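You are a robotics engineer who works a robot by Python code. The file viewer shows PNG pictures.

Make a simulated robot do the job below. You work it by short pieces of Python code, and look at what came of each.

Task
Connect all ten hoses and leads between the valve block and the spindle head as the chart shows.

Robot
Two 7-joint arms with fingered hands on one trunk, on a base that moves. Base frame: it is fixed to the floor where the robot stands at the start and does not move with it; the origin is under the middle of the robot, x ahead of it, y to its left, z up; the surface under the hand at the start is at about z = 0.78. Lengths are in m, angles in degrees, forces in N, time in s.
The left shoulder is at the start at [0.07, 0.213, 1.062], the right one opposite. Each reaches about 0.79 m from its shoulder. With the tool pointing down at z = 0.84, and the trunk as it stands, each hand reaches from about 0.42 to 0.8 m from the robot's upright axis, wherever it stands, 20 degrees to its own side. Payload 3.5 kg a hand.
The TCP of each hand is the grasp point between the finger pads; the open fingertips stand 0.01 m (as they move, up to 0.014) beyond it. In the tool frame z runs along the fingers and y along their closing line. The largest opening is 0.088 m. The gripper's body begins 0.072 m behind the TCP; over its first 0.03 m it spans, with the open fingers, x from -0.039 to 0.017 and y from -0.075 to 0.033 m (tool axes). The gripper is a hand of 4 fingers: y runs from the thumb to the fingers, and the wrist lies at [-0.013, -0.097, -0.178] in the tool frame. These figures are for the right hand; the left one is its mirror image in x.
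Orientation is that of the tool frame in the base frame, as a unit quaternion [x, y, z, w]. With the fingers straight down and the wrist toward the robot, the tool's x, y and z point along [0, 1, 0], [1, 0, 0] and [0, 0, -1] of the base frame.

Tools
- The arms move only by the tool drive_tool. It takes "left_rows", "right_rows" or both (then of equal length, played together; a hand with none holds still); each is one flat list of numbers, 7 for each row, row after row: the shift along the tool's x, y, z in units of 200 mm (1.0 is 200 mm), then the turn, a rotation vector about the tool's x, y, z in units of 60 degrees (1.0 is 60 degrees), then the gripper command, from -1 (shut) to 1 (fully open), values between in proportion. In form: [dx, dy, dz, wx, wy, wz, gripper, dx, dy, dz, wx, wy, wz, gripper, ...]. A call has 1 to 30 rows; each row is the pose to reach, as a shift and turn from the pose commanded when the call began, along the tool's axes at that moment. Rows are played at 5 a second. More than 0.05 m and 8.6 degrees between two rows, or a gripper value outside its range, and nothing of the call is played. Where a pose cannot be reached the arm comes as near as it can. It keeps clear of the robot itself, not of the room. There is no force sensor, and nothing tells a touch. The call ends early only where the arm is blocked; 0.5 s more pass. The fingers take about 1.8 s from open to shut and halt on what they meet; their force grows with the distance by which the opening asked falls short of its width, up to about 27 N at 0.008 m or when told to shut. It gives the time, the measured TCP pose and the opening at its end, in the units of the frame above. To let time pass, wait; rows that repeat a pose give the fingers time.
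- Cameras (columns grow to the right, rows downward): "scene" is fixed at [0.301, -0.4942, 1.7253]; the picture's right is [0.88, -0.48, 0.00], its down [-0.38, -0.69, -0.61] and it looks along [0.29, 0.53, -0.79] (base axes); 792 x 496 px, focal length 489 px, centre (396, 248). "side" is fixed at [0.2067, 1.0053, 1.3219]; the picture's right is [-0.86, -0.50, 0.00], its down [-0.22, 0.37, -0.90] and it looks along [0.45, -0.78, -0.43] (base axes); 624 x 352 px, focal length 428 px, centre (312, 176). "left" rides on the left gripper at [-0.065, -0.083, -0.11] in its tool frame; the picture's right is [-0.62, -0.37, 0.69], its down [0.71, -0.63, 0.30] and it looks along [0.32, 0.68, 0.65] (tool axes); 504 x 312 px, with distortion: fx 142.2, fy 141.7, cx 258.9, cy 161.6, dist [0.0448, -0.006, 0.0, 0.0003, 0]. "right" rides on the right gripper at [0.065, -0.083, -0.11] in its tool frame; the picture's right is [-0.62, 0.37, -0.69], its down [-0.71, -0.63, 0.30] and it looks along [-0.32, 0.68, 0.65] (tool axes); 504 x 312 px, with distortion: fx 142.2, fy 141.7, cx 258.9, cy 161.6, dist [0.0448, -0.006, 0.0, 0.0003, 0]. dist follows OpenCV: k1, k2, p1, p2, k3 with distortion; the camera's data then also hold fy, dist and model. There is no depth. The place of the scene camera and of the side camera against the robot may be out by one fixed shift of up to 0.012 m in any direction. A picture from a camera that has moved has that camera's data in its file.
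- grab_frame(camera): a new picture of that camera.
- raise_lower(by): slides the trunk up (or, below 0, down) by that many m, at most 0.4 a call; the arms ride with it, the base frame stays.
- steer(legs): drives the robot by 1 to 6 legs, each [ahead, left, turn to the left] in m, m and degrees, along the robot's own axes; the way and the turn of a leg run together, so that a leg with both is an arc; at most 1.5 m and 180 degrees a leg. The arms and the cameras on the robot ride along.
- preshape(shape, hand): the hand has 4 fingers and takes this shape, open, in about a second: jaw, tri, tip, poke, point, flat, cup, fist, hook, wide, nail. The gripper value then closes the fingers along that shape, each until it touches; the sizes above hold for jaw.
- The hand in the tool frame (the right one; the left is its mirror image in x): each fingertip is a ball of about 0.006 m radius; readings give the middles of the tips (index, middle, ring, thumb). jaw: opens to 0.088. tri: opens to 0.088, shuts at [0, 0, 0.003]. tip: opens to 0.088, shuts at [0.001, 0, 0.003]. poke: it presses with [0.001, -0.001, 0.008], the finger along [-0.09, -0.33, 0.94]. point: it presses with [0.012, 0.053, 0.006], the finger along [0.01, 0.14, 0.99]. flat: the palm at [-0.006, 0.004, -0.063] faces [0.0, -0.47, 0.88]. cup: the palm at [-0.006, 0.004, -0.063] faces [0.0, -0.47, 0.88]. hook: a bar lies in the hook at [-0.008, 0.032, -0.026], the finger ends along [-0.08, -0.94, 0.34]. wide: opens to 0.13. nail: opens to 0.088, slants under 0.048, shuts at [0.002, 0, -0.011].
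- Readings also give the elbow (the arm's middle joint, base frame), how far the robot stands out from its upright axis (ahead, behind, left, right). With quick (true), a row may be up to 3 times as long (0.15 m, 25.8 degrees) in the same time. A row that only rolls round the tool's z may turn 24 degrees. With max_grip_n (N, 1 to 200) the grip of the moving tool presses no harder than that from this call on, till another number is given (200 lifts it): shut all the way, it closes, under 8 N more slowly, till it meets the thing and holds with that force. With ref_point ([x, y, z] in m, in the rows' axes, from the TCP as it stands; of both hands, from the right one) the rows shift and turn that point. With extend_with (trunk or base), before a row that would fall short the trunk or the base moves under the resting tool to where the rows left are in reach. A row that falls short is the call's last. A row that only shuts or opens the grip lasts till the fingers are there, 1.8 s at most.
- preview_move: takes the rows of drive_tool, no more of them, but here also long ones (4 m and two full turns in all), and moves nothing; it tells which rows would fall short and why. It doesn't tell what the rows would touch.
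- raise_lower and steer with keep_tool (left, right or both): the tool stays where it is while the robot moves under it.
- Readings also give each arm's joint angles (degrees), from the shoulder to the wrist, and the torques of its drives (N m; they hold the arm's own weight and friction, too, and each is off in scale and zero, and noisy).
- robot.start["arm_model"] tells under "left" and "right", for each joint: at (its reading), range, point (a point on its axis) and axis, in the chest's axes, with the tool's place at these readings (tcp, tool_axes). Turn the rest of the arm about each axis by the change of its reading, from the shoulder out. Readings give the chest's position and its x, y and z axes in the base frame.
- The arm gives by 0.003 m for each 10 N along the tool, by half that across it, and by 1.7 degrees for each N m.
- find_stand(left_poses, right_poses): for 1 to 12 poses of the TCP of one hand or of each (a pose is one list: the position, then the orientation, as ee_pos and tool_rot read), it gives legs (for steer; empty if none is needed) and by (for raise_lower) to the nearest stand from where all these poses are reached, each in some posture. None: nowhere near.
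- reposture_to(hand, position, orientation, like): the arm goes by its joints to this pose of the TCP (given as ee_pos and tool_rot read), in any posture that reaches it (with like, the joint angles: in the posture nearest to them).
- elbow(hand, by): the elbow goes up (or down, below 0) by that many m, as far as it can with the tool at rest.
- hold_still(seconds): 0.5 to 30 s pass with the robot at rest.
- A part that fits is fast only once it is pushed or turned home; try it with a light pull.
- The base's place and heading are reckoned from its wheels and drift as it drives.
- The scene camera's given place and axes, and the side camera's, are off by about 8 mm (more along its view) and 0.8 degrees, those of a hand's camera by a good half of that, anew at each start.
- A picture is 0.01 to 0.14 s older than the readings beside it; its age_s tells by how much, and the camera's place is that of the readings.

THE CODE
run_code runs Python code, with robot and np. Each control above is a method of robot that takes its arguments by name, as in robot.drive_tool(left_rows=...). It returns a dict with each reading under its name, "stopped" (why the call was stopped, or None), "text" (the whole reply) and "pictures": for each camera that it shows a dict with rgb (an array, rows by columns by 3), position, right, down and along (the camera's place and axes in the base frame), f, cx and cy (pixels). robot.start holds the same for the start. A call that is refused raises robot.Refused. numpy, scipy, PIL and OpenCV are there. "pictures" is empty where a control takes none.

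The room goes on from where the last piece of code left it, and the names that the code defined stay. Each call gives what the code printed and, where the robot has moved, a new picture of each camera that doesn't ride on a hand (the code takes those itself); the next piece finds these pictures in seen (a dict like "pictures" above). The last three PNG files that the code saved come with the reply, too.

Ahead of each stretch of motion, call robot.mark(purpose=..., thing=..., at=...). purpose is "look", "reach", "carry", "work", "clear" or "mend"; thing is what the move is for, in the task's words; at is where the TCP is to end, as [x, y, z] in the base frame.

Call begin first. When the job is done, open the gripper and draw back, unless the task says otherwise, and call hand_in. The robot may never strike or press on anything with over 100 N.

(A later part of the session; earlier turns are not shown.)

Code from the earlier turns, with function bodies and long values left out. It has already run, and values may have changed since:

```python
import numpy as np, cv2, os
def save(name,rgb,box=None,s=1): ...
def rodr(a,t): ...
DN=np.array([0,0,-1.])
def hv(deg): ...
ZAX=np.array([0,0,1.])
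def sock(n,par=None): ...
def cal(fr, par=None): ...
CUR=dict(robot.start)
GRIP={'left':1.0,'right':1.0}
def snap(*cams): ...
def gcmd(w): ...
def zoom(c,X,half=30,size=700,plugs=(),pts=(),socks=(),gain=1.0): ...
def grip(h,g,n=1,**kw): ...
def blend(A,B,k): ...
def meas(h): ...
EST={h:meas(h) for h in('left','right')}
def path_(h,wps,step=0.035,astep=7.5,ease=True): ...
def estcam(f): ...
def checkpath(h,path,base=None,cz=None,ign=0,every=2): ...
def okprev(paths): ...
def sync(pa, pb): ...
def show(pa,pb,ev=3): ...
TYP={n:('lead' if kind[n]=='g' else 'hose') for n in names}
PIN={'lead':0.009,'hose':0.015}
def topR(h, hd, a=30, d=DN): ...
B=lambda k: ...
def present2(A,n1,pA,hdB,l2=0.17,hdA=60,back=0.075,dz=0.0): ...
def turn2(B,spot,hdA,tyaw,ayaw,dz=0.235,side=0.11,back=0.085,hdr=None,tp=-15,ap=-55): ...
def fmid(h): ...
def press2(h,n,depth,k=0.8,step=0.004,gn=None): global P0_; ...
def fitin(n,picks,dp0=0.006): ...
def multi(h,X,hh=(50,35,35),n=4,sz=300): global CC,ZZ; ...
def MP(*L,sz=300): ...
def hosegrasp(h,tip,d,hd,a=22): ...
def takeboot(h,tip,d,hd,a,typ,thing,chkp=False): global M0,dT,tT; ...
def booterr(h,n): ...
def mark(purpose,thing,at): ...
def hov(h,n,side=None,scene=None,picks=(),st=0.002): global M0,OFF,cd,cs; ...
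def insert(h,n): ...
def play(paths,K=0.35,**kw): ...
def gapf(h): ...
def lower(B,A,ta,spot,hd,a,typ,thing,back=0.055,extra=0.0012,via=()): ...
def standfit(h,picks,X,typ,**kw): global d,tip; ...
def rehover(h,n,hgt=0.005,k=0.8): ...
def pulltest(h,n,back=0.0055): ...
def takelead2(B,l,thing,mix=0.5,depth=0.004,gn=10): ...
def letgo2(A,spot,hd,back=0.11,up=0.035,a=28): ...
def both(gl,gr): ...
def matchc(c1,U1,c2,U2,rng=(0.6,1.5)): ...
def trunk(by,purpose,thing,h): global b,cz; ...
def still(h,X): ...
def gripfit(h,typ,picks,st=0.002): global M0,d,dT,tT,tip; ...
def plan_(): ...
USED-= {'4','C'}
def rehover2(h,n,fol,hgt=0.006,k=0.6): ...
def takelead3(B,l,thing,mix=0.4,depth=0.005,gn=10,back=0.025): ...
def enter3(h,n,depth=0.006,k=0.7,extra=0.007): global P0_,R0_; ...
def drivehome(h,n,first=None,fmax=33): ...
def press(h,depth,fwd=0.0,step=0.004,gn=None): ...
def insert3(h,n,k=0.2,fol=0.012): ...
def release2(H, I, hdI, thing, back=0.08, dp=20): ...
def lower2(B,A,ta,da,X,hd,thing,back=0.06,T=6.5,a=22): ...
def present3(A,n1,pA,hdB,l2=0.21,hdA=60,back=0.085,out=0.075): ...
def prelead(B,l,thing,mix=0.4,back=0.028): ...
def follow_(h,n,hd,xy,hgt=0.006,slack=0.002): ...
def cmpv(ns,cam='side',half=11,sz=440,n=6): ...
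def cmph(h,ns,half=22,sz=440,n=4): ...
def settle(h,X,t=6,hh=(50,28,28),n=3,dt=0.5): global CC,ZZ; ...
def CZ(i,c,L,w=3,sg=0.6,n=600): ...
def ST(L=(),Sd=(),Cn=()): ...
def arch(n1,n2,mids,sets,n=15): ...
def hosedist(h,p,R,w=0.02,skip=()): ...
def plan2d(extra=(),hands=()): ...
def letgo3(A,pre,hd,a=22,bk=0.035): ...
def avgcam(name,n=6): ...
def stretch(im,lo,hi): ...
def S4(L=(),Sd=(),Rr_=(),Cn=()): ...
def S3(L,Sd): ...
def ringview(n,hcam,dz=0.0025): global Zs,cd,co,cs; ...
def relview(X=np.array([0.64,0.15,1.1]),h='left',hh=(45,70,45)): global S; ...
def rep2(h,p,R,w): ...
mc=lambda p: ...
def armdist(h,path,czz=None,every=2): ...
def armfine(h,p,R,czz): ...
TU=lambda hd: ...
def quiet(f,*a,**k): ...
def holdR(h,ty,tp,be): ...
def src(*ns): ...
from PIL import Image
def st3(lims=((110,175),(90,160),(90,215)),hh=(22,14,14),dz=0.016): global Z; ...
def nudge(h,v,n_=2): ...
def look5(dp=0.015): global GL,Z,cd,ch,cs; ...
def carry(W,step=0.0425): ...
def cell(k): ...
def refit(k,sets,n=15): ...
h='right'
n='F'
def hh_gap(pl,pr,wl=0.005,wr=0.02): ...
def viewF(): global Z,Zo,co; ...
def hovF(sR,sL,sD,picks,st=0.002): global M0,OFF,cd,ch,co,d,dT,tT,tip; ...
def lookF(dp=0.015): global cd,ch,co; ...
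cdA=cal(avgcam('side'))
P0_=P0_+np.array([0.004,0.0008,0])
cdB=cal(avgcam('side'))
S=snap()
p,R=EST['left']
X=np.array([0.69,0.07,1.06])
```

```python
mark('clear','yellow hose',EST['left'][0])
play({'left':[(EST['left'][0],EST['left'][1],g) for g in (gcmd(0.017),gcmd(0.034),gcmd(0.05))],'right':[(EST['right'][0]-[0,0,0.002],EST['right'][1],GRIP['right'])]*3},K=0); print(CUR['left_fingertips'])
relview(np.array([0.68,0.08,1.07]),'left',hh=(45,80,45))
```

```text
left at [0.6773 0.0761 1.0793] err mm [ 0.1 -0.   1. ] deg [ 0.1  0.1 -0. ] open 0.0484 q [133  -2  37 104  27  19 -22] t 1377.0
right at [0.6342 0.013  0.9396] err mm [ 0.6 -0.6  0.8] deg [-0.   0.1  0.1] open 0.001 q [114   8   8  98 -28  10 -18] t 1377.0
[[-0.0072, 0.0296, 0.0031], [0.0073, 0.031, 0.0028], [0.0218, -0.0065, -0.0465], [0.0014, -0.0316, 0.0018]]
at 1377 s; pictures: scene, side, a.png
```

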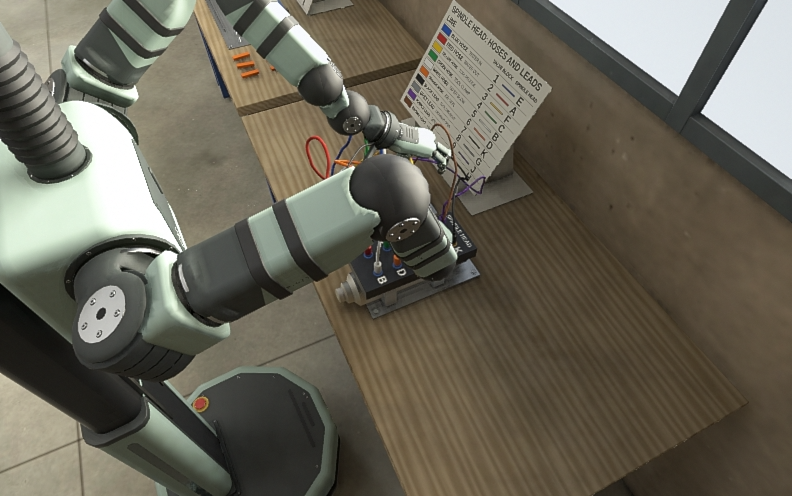

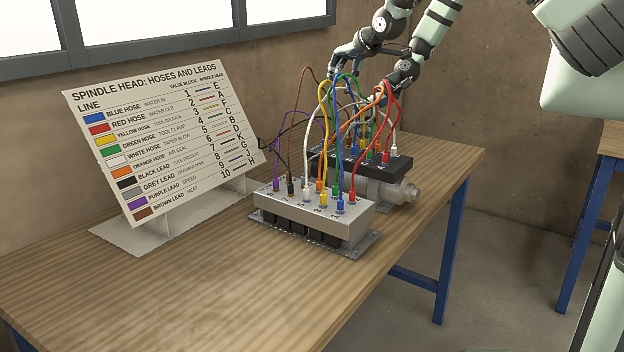

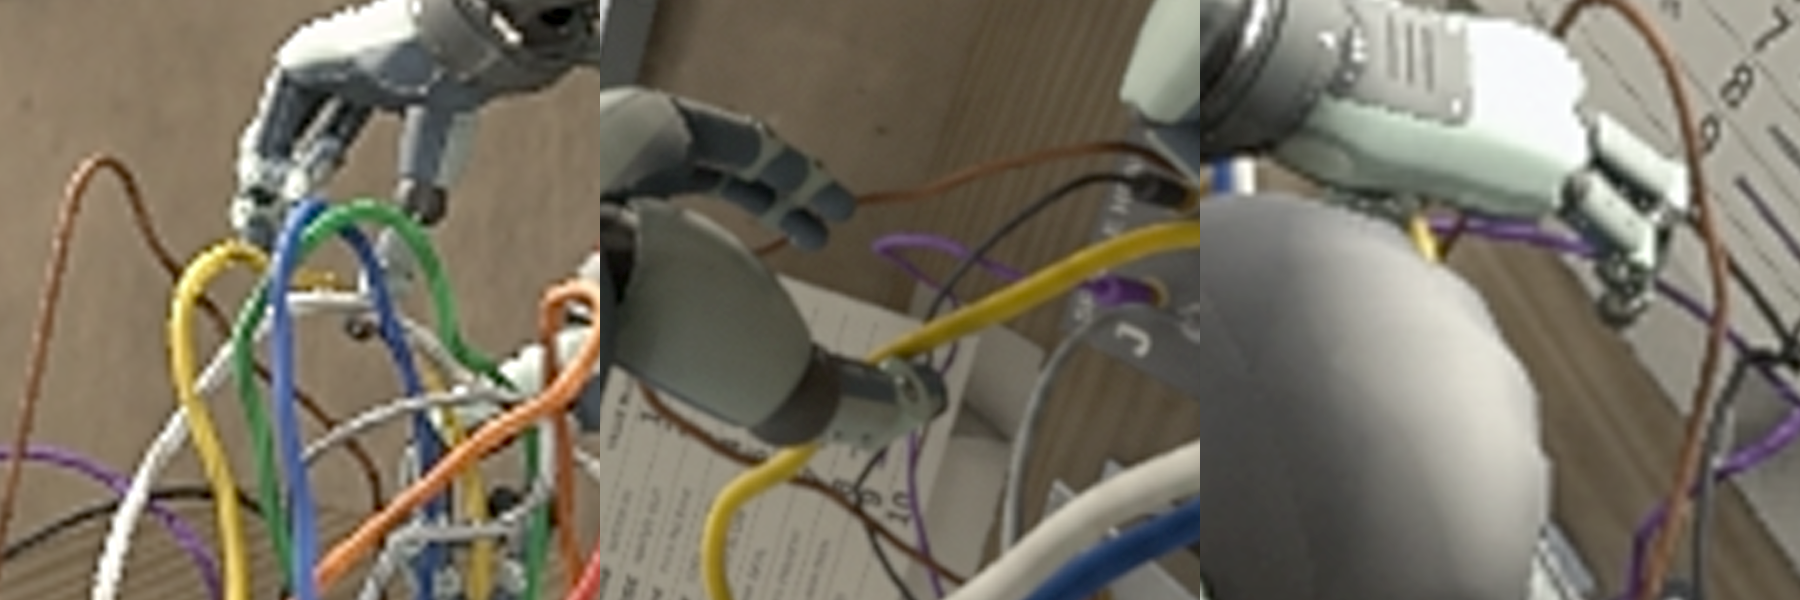

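```python
p,R=EST['left']; pe=p-0.038*R[:,2]-0.006*R[:,1]
pa=path_('left',[(pe,R,gcmd(0.06))],step=0.012); print([hosedist('left',x[0],x[1],(x[2]+1)*0.044)[0] for x in pa])
mark('clear','yellow hose',pe); play({'left':pa})
relview(np.array([0.68,0.08,1.09]),'left',hh=(45,80,45))
```

```text
[(0.018, 'brown', 'mid'), (0.022, 'brown', 'mid'), (0.025, 'white', 'th'), (0.028, 'white', 'th'), (0.029, 'white', 'th')]
left at [0.6602 0.073  1.1127] err mm [-0.6 -1.2 -0.4] deg [ 0.   0.1 -0. ] open 0.057 q [140  -1  40 108  30  16 -20] t 1378.4
at 1379 s; pictures: scene, side, a.png
```

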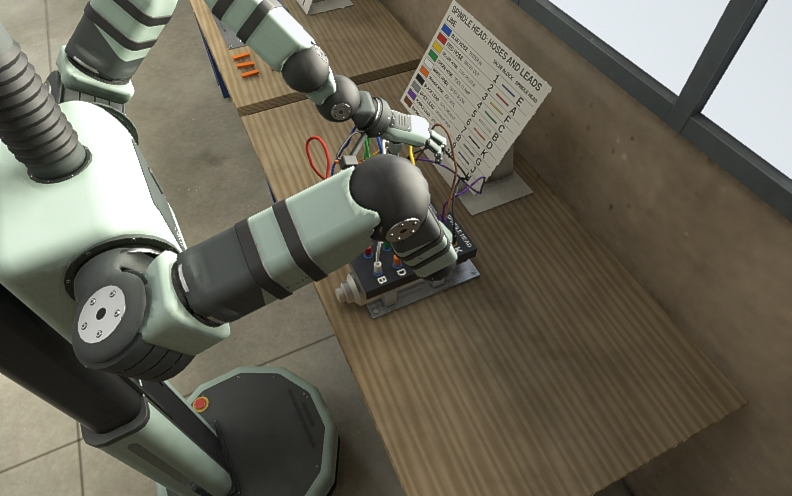

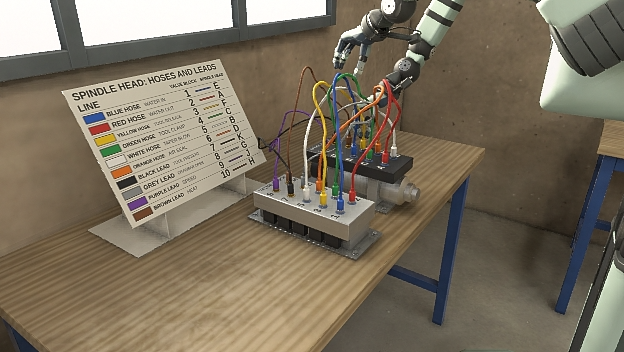

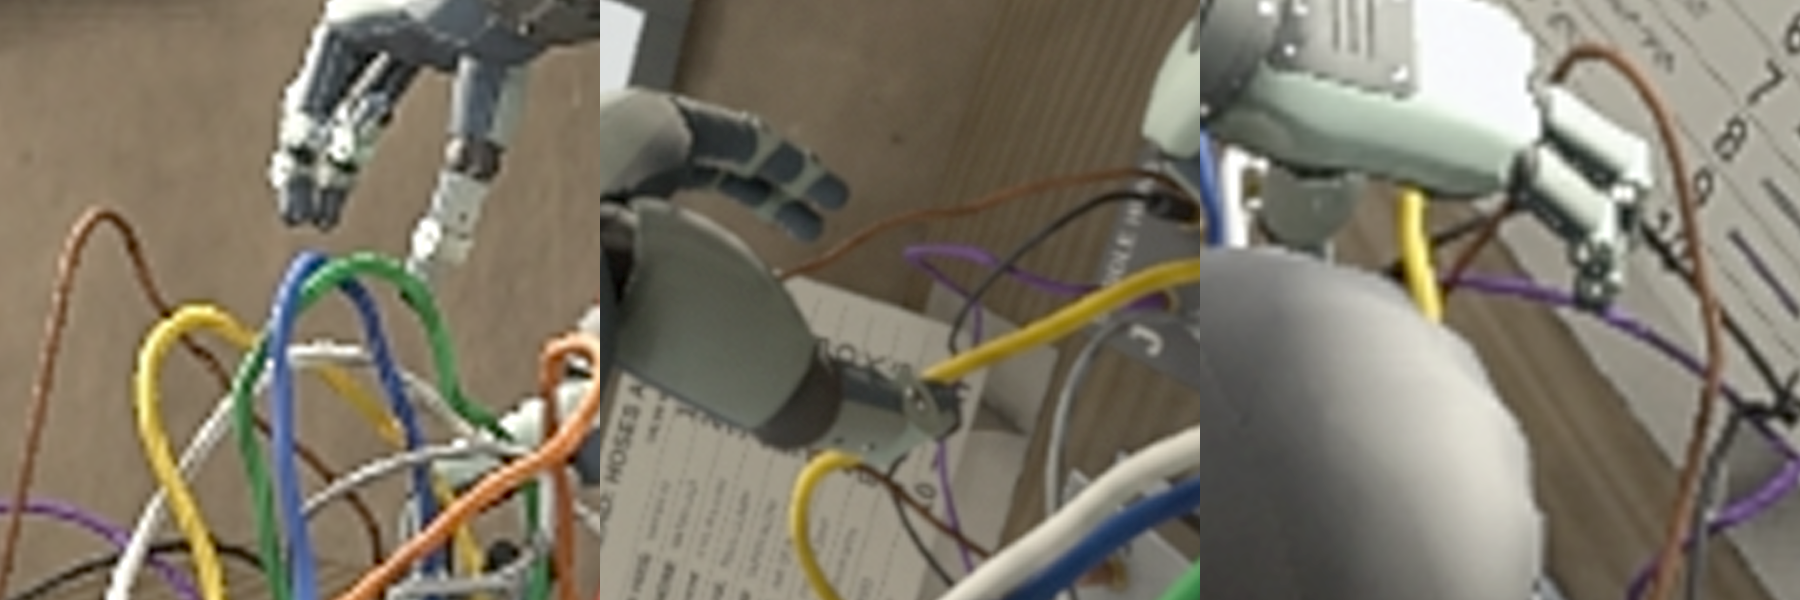

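```python
p,R=EST['right']; pe=p-0.032*hv(103)+[0,0,0.005]
pa=path_('right',[(pe,R,gcmd(0.019))],step=0.011); pa=[(x[0],x[1],gcmd(0.019)) for x in pa]
print([(hosedist('right',x[0],x[1],0.019)[0],rep2('right',x[0],x[1],0.019)[0]) for x in pa])
p,R=EST['left']; pb=path_('left',[(p-0.09*R[:,2],R,None)],step=0.03)
g0=GRIP['right']; GRIP['right']=gcmd(0.019); P={}; P['left'],P['right']=sync(pb,pa); ok=okprev(P); GRIP['right']=g0
if ok:
    mark('clear','yellow hose plug',pe); grip('right',gcmd(0.019)); play(P)
    relview(np.array([0.65,0.01,0.96]),'right',hh=(40,90,50))
```

```text
[((0.001, 'brown', 'idx2'), (0.005, 'th', 'F')), ((-0.005, 'brown', 'idx2'), (0.006, 'idx', 'F')), ((-0.004, 'brown', 'idx2'), (0.011, 'idx', 'F')), ((0.001, 'brown', 'idx1'), (0.015, 'idx1', 'H')), ((0.004, 'brown', 'idx1'), (0.017, 'idx1', 'H'))]
right open 0.0175 tips [[0.007, 0.0153, 0.0022], [-0.0002, -0.0164, 0.0028]] t 1379.8
left at [0.6337 0.0614 1.1987] err mm [ 0.  -0.9  0.6] deg [0.  0.1 0.1] open 0.0573 q [152   1  46 109  34   4 -17] t 1381.4
right at [ 0.6416 -0.0179  0.944 ] err mm [ 0.8 -0.4  0.1] deg [-0.   0.1  0. ] open 0.0176 q [114  12   5  97 -30   7 -20] t 1381.4
at 1382 s; pictures: scene, side, a.png
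```

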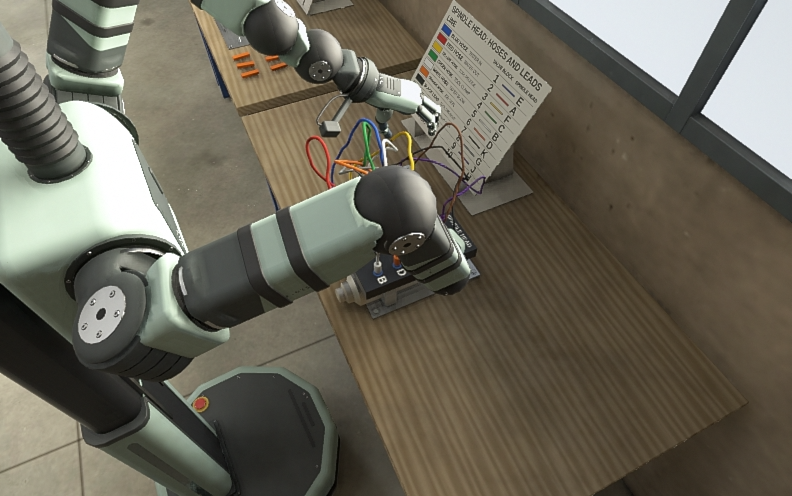

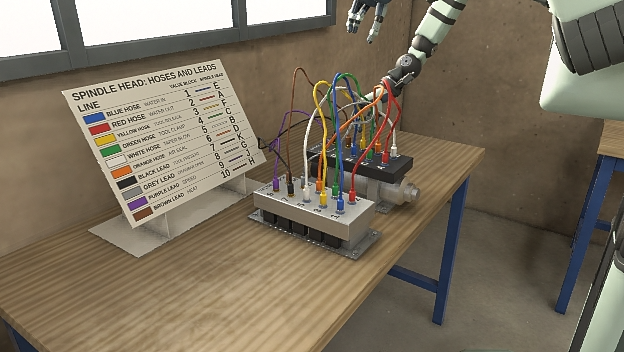

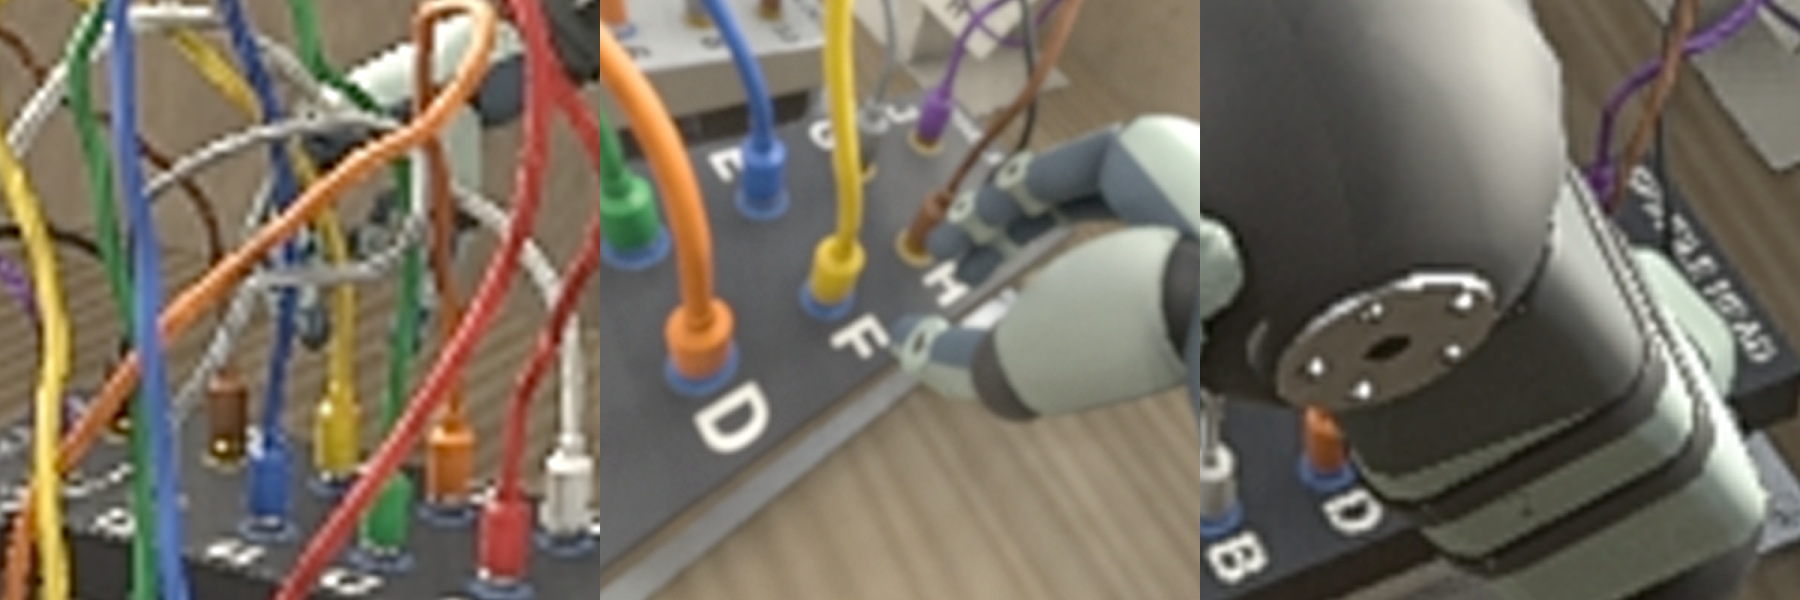

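```python
cR=estcam(avgcam('right',8)); ns=['B','D','F','H','E','C']
save('a.png',np.vstack([np.hstack([zoom(cR,sock(k)+[0,0,0.014],hf,300,gain=1.4,plugs=pl(k))[0] for k,hf in zip(ns,(30,22,18,13,15,20))]) for pl in (lambda k:(),lambda k:[(sock(k)-[0,0,PIN[TYP[k]]],DN,TYP[k])])]))
Image.fromarray(cR['rgb']).resize((1512,936),Image.LANCZOS).save('b.png')
```

```text
at 1382 s; pictures: a.png, b.png
```

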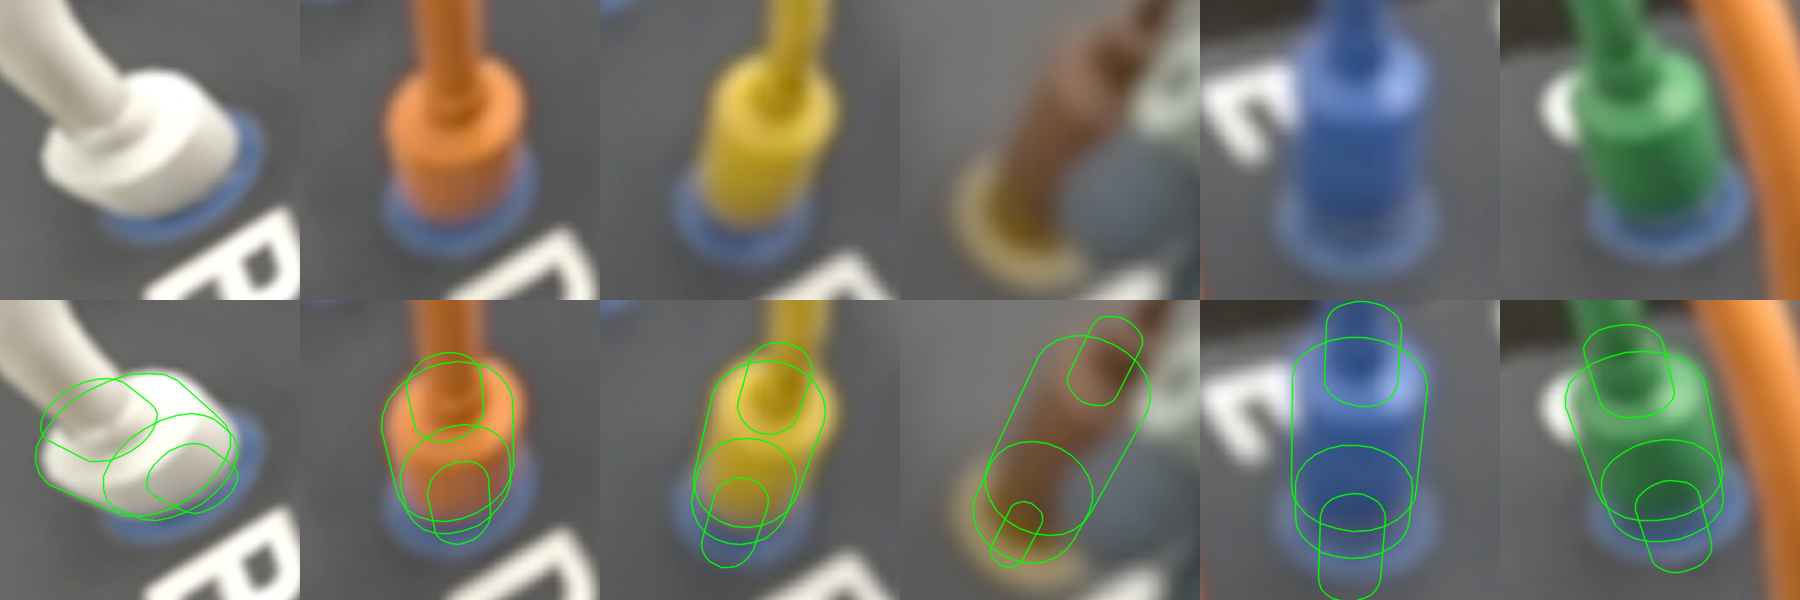

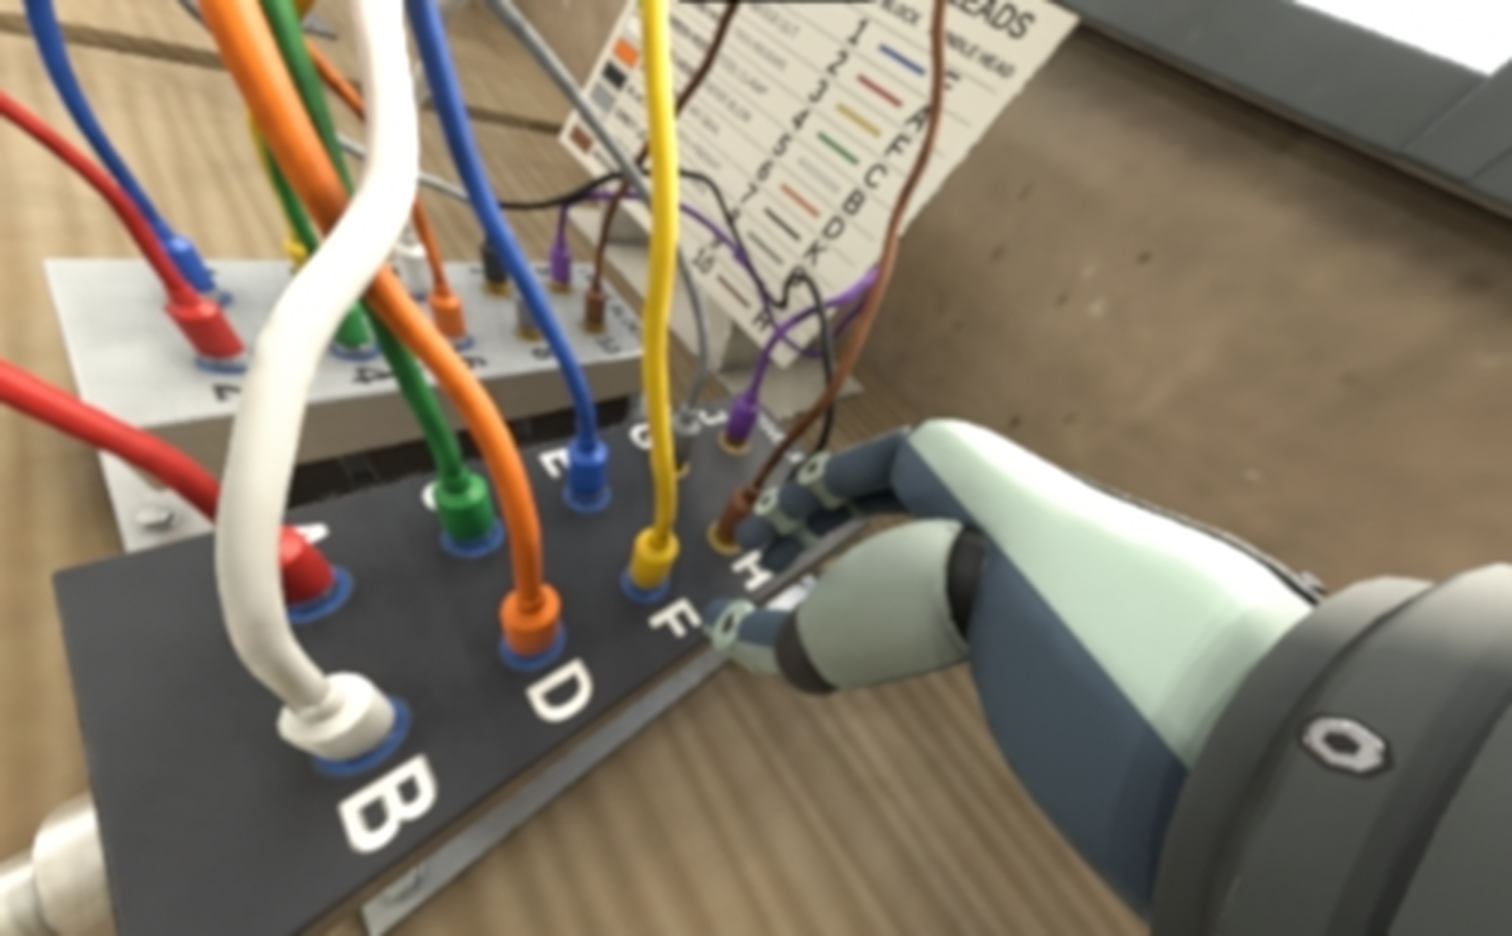

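```python
p,R=EST['right']
pr=path_('right',[(p-0.045*hv(95)+[0,0,0.01],R,gcmd(0.022)),(np.array([0.625,-0.15,0.985]),blend((p,R),(p,topR('right',80,20)),0.5)[1],gcmd(0.05)),(np.array([0.57,-0.29,1.02]),topR('right',70,15),1.0)],step=0.03,astep=6)
p,R=EST['left']
pl_=path_('left',[(np.array([0.61,0.10,1.24]),R,None),(np.array([0.57,0.30,1.25]),rodr(ZAX,np.radians(20))@R,1.0)],step=0.03,astep=6)
P={}; P['left'],P['right']=sync(pl_,pr); show(P['left'],P['right'],4)
c1=checkpath('left',P['left']); c2=checkpath('right',P['right']); print(armdist('left',P['left']),armdist('right',P['right'][1:]))
ok=okprev(P); print(ok)
if ok and min(c1,c2)>0.003:
    mark('clear','hoses and leads',pr[-1][0]); play(P)
```

```text
0 [0.63  0.067 1.206] [ 0.643 -0.029  0.946] d 0.278 L m28 e0.000 R m43 e0.000 gap 0.160 idx/cam
4 [0.596 0.143 1.245] [ 0.631 -0.13   0.978] d 0.383 L m22 e0.000 R m37 e0.000 gap 0.271 idx/cam
8 [0.575 0.245 1.25 ] [ 0.596 -0.234  1.008] d 0.537 L m14 e0.000 R m26 e0.000 gap 0.377 cam/cam
11 [0.57 0.3  1.25] [ 0.57 -0.29  1.02] d 0.633 L m11 e0.000 R m22 e0.000 gap 0.411 cam/elbow
left rows 12 min margin 11 ikerr 0.000 closest 0.219 ('mid', 'chart', 0)
right rows 12 min margin 22 ikerr 0.000 closest 0.016 ('idx1', 'H', 0)
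[(0.097, 'orange', 'th', 0), (0.099, 'green', 'th', 0), (0.101, 'blue', 'th', 0)] [(0.036, 'brown', 'idx1', 0), (0.077, 'orange', 'th', 0), (0.097, 'blue', 'idx', 0)]
True
left at [0.5705 0.2999 1.2513] err mm [ 0.5 -0.1  1.3] deg [ 0.2 -0.1 -0.3] open 0.0799 q [160  46  56 130  70   3 -27] t 1384.5
right at [ 0.5689 -0.2893  1.0177] err mm [-1.1  0.7 -2.3] deg [ 0.3  0.1 -0.1] open 0.0745 q [146  27 -27 123 -19  16 -13] t 1384.5
at 1385 s; pictures: scene, side
```

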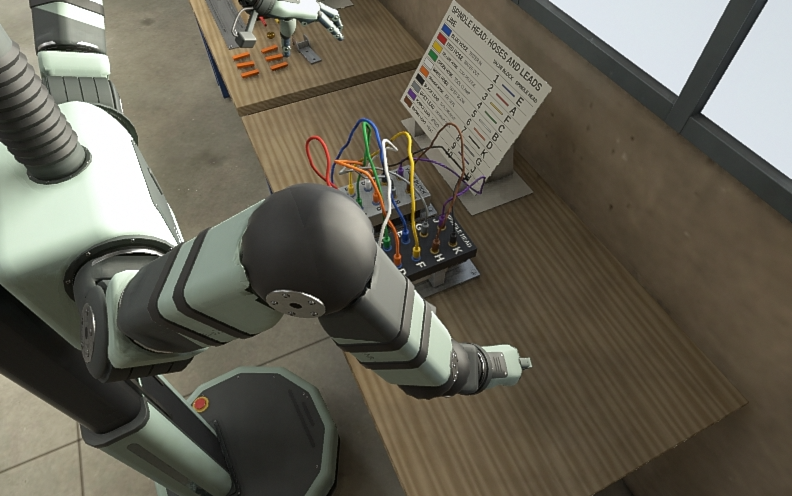

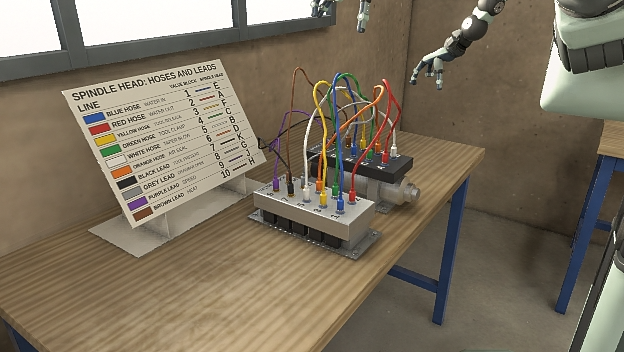

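```python
def cmp2(c,ns,half,sz=290,gain=1.4):
    return np.vstack([np.hstack([zoom(c,sock(k)+[0,0,0.014],half,sz,gain=gain,plugs=pl(k))[0] for k in ns]) for pl in (lambda k:(),lambda k:[(sock(k)-[0,0,PIN[TYP[k]]],DN,TYP[k])])])
cD=cal(avgcam('side',10)); cC=cal(avgcam('scene',10)); cR=estcam(avgcam('right',10)); cLf=estcam(avgcam('left',10))
save('a.png',np.vstack([cmp2(cD,['1','2','3','4','5','6'],12),cmp2(cD,['7','8','9','10','A','B'],12)]))
save('b.png',np.vstack([cmp2(cD,['C','D','E','F','H','J'],10),cmp2(cC,['E','F','G','H','J','K'],11)]))
save('c.png',np.vstack([cmp2(cC,['4','6','7','8','9','10'],10),cmp2(cR,['B','D','F','H','K','G'],9)]))
```

```text
at 1385 s; pictures: a.png, b.png, c.png
```

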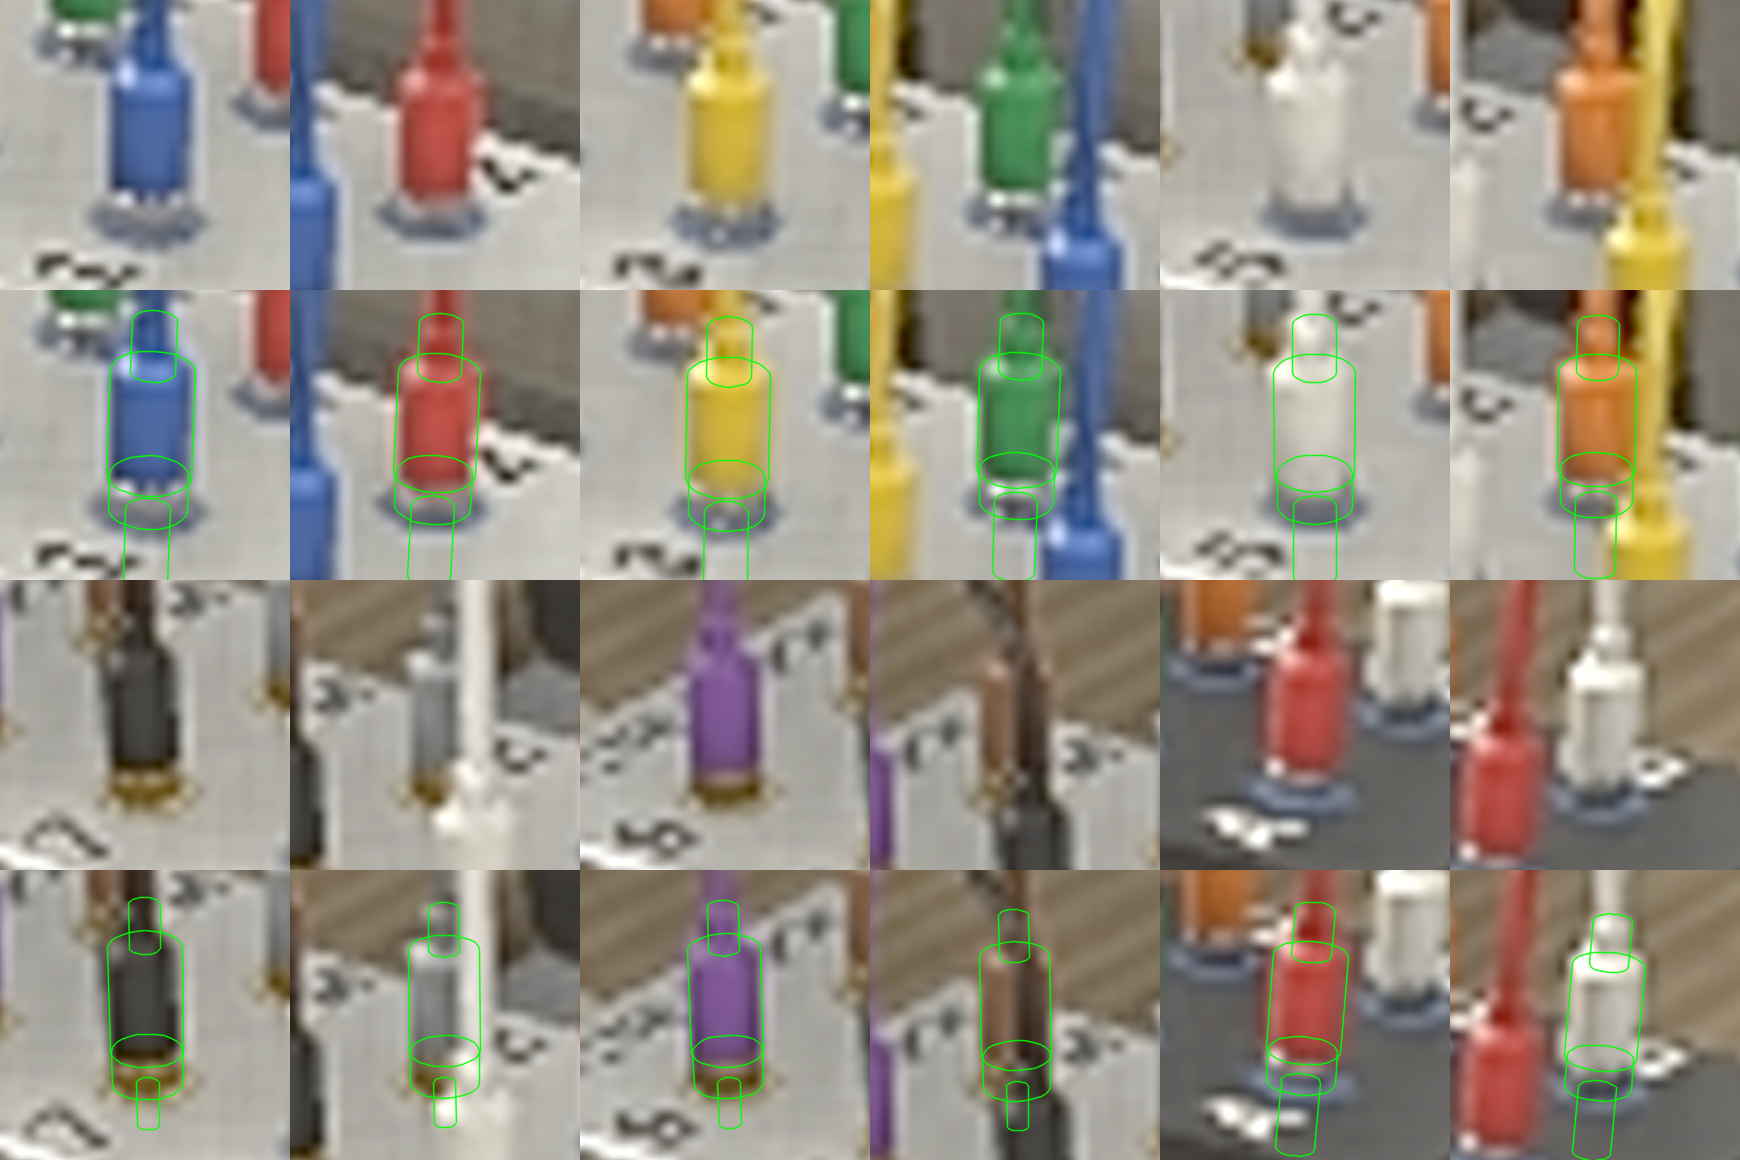

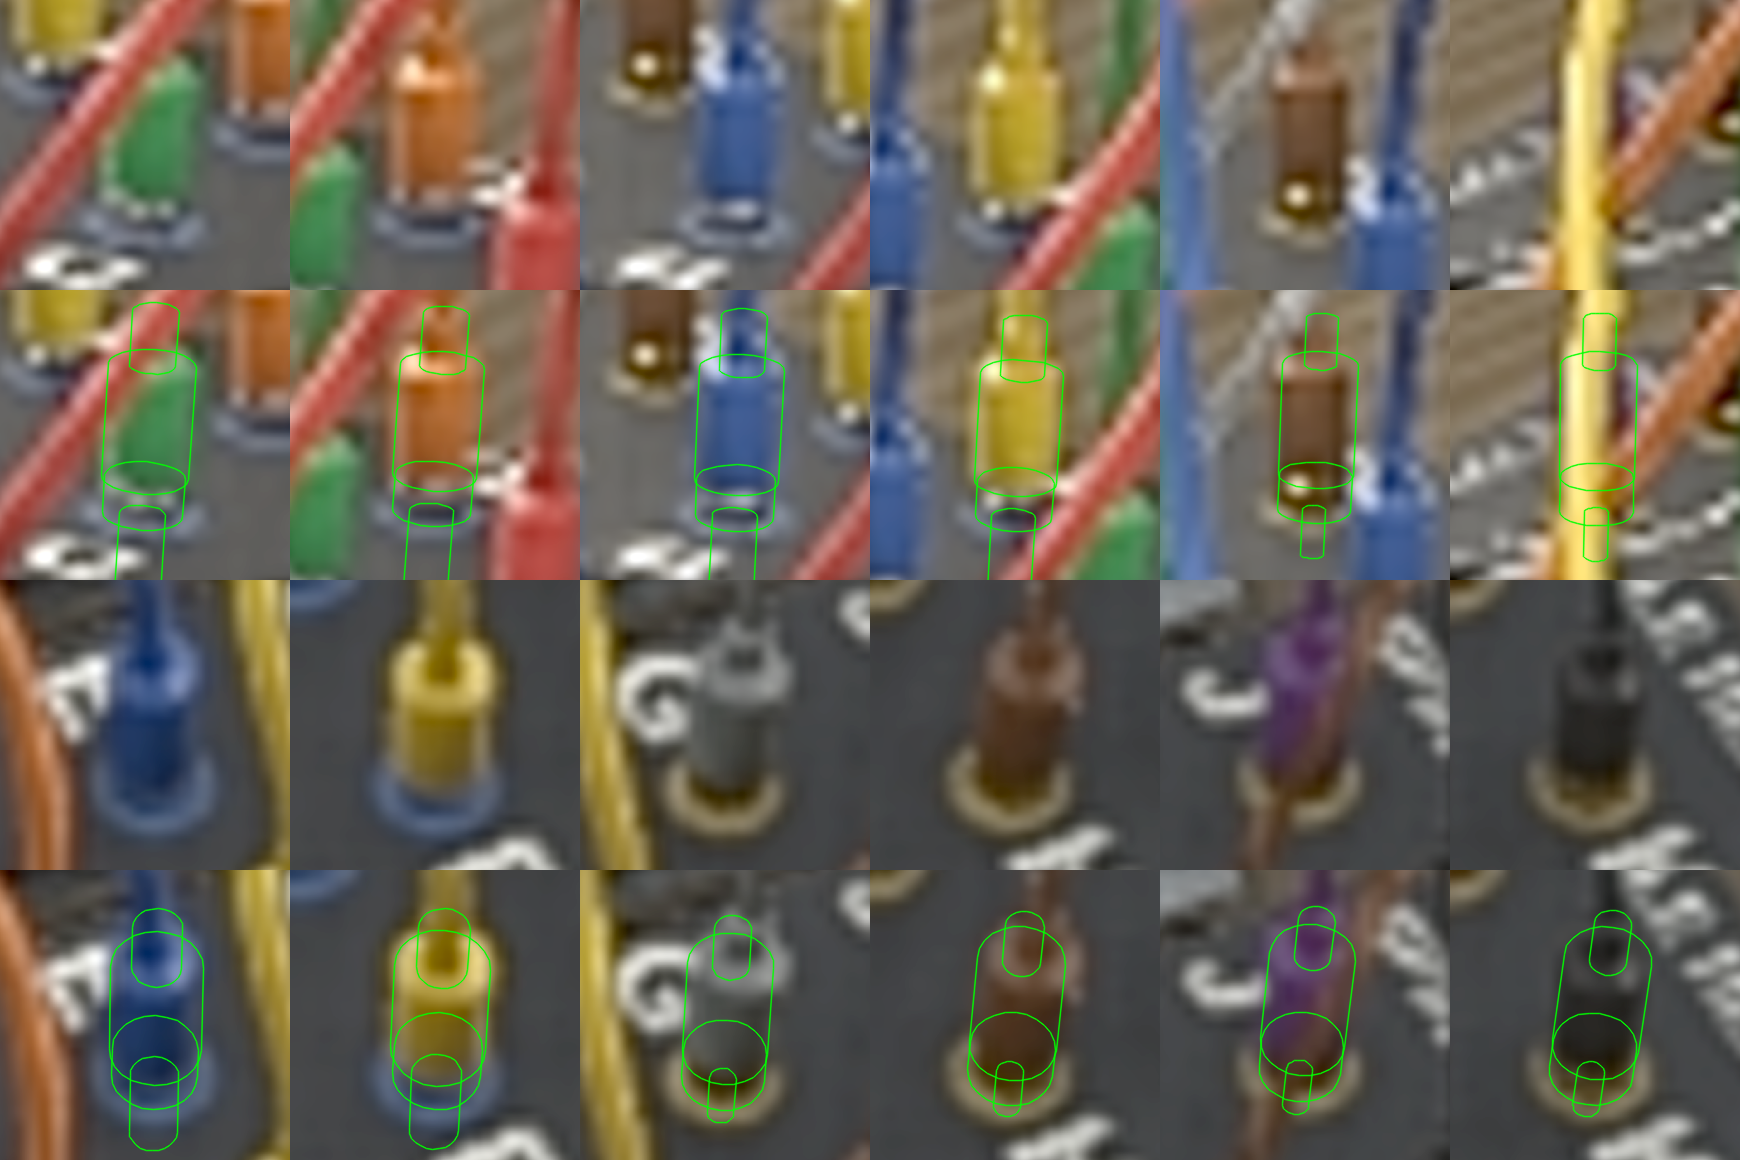

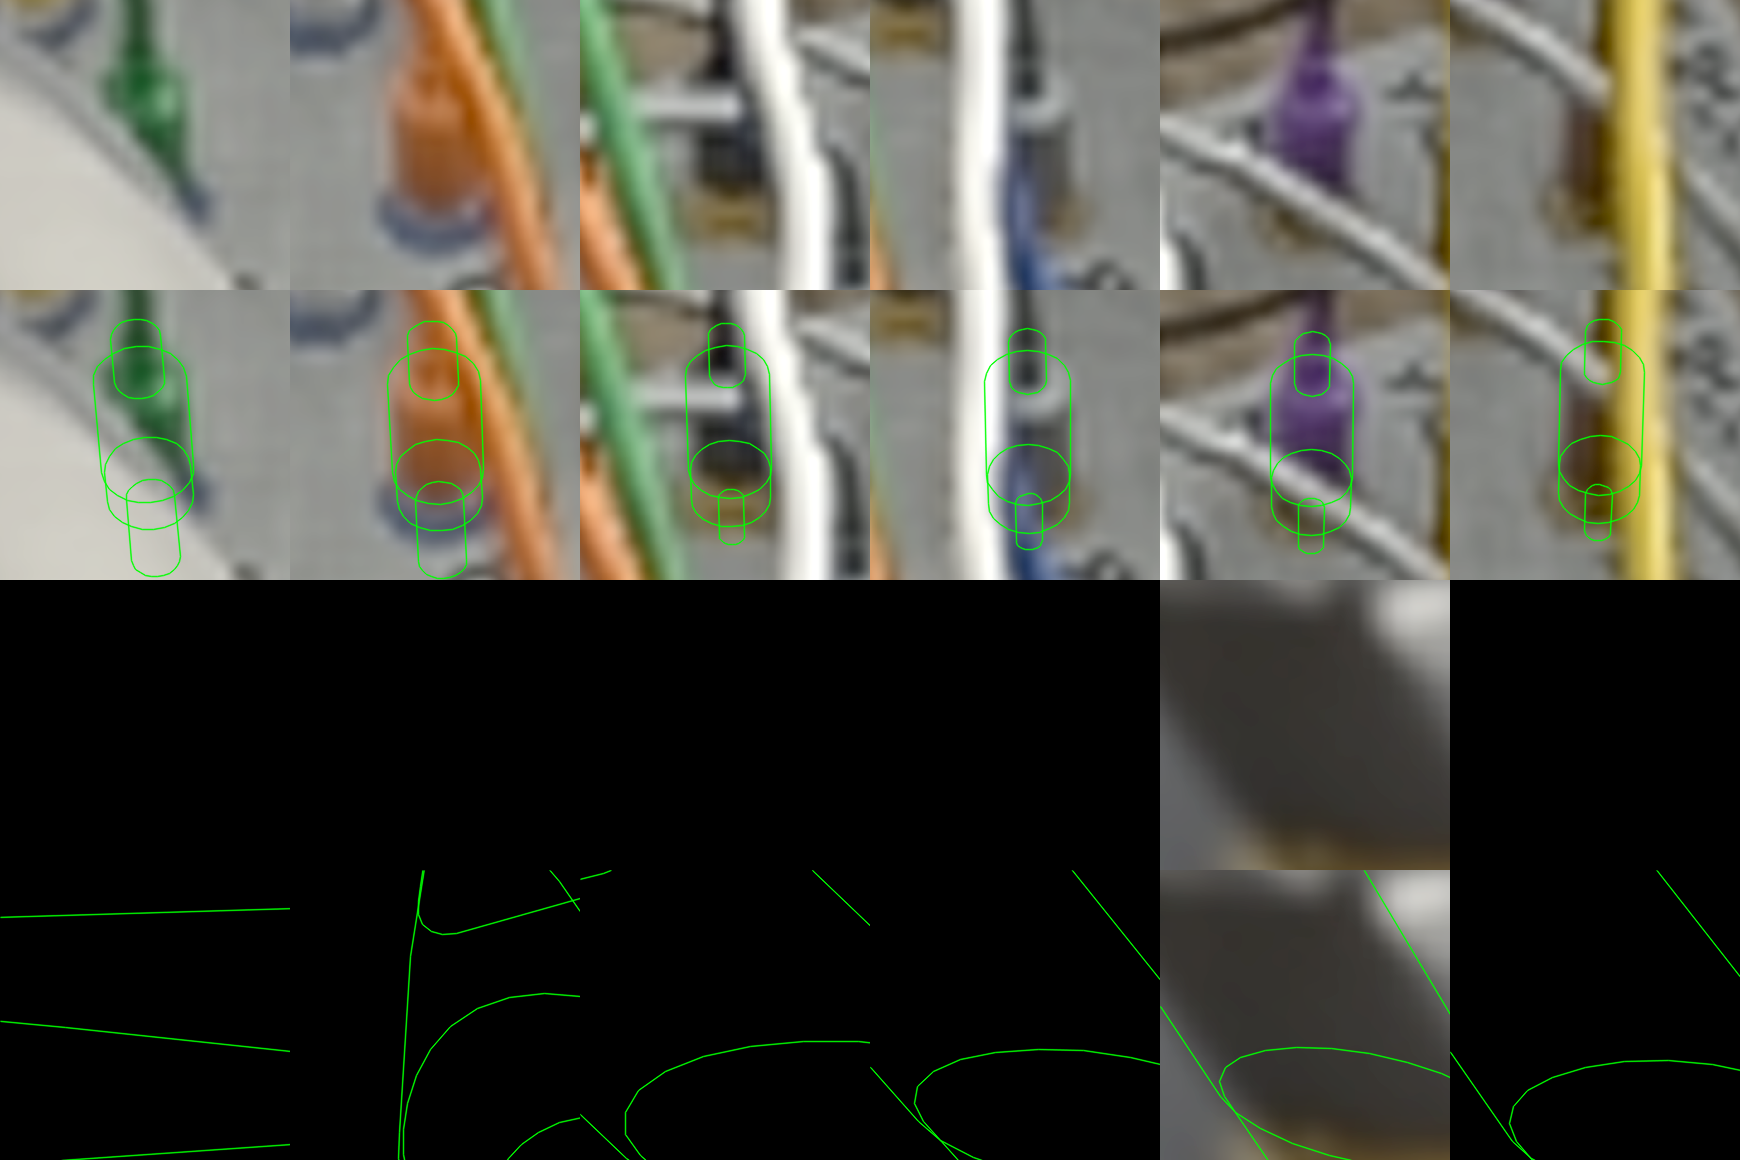

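```python
st=robot.start['pictures']
save('a.png',np.vstack([np.hstack([st['scene']['rgb'],cC['rgb']]),np.hstack([cv2.resize(st['side']['rgb'],(792,447)),cv2.resize(cD['rgb'],(792,447))])]))
save('b.png',cv2.resize(cD['rgb'][50:270,55:430],(1725,1012),interpolation=cv2.INTER_CUBIC))
print(CUR['left_opening'],CUR['right_opening'],CUR['time_s'])
```

```text
0.0799 0.0745 1384.5
at 1385 s; pictures: a.png, b.png
```

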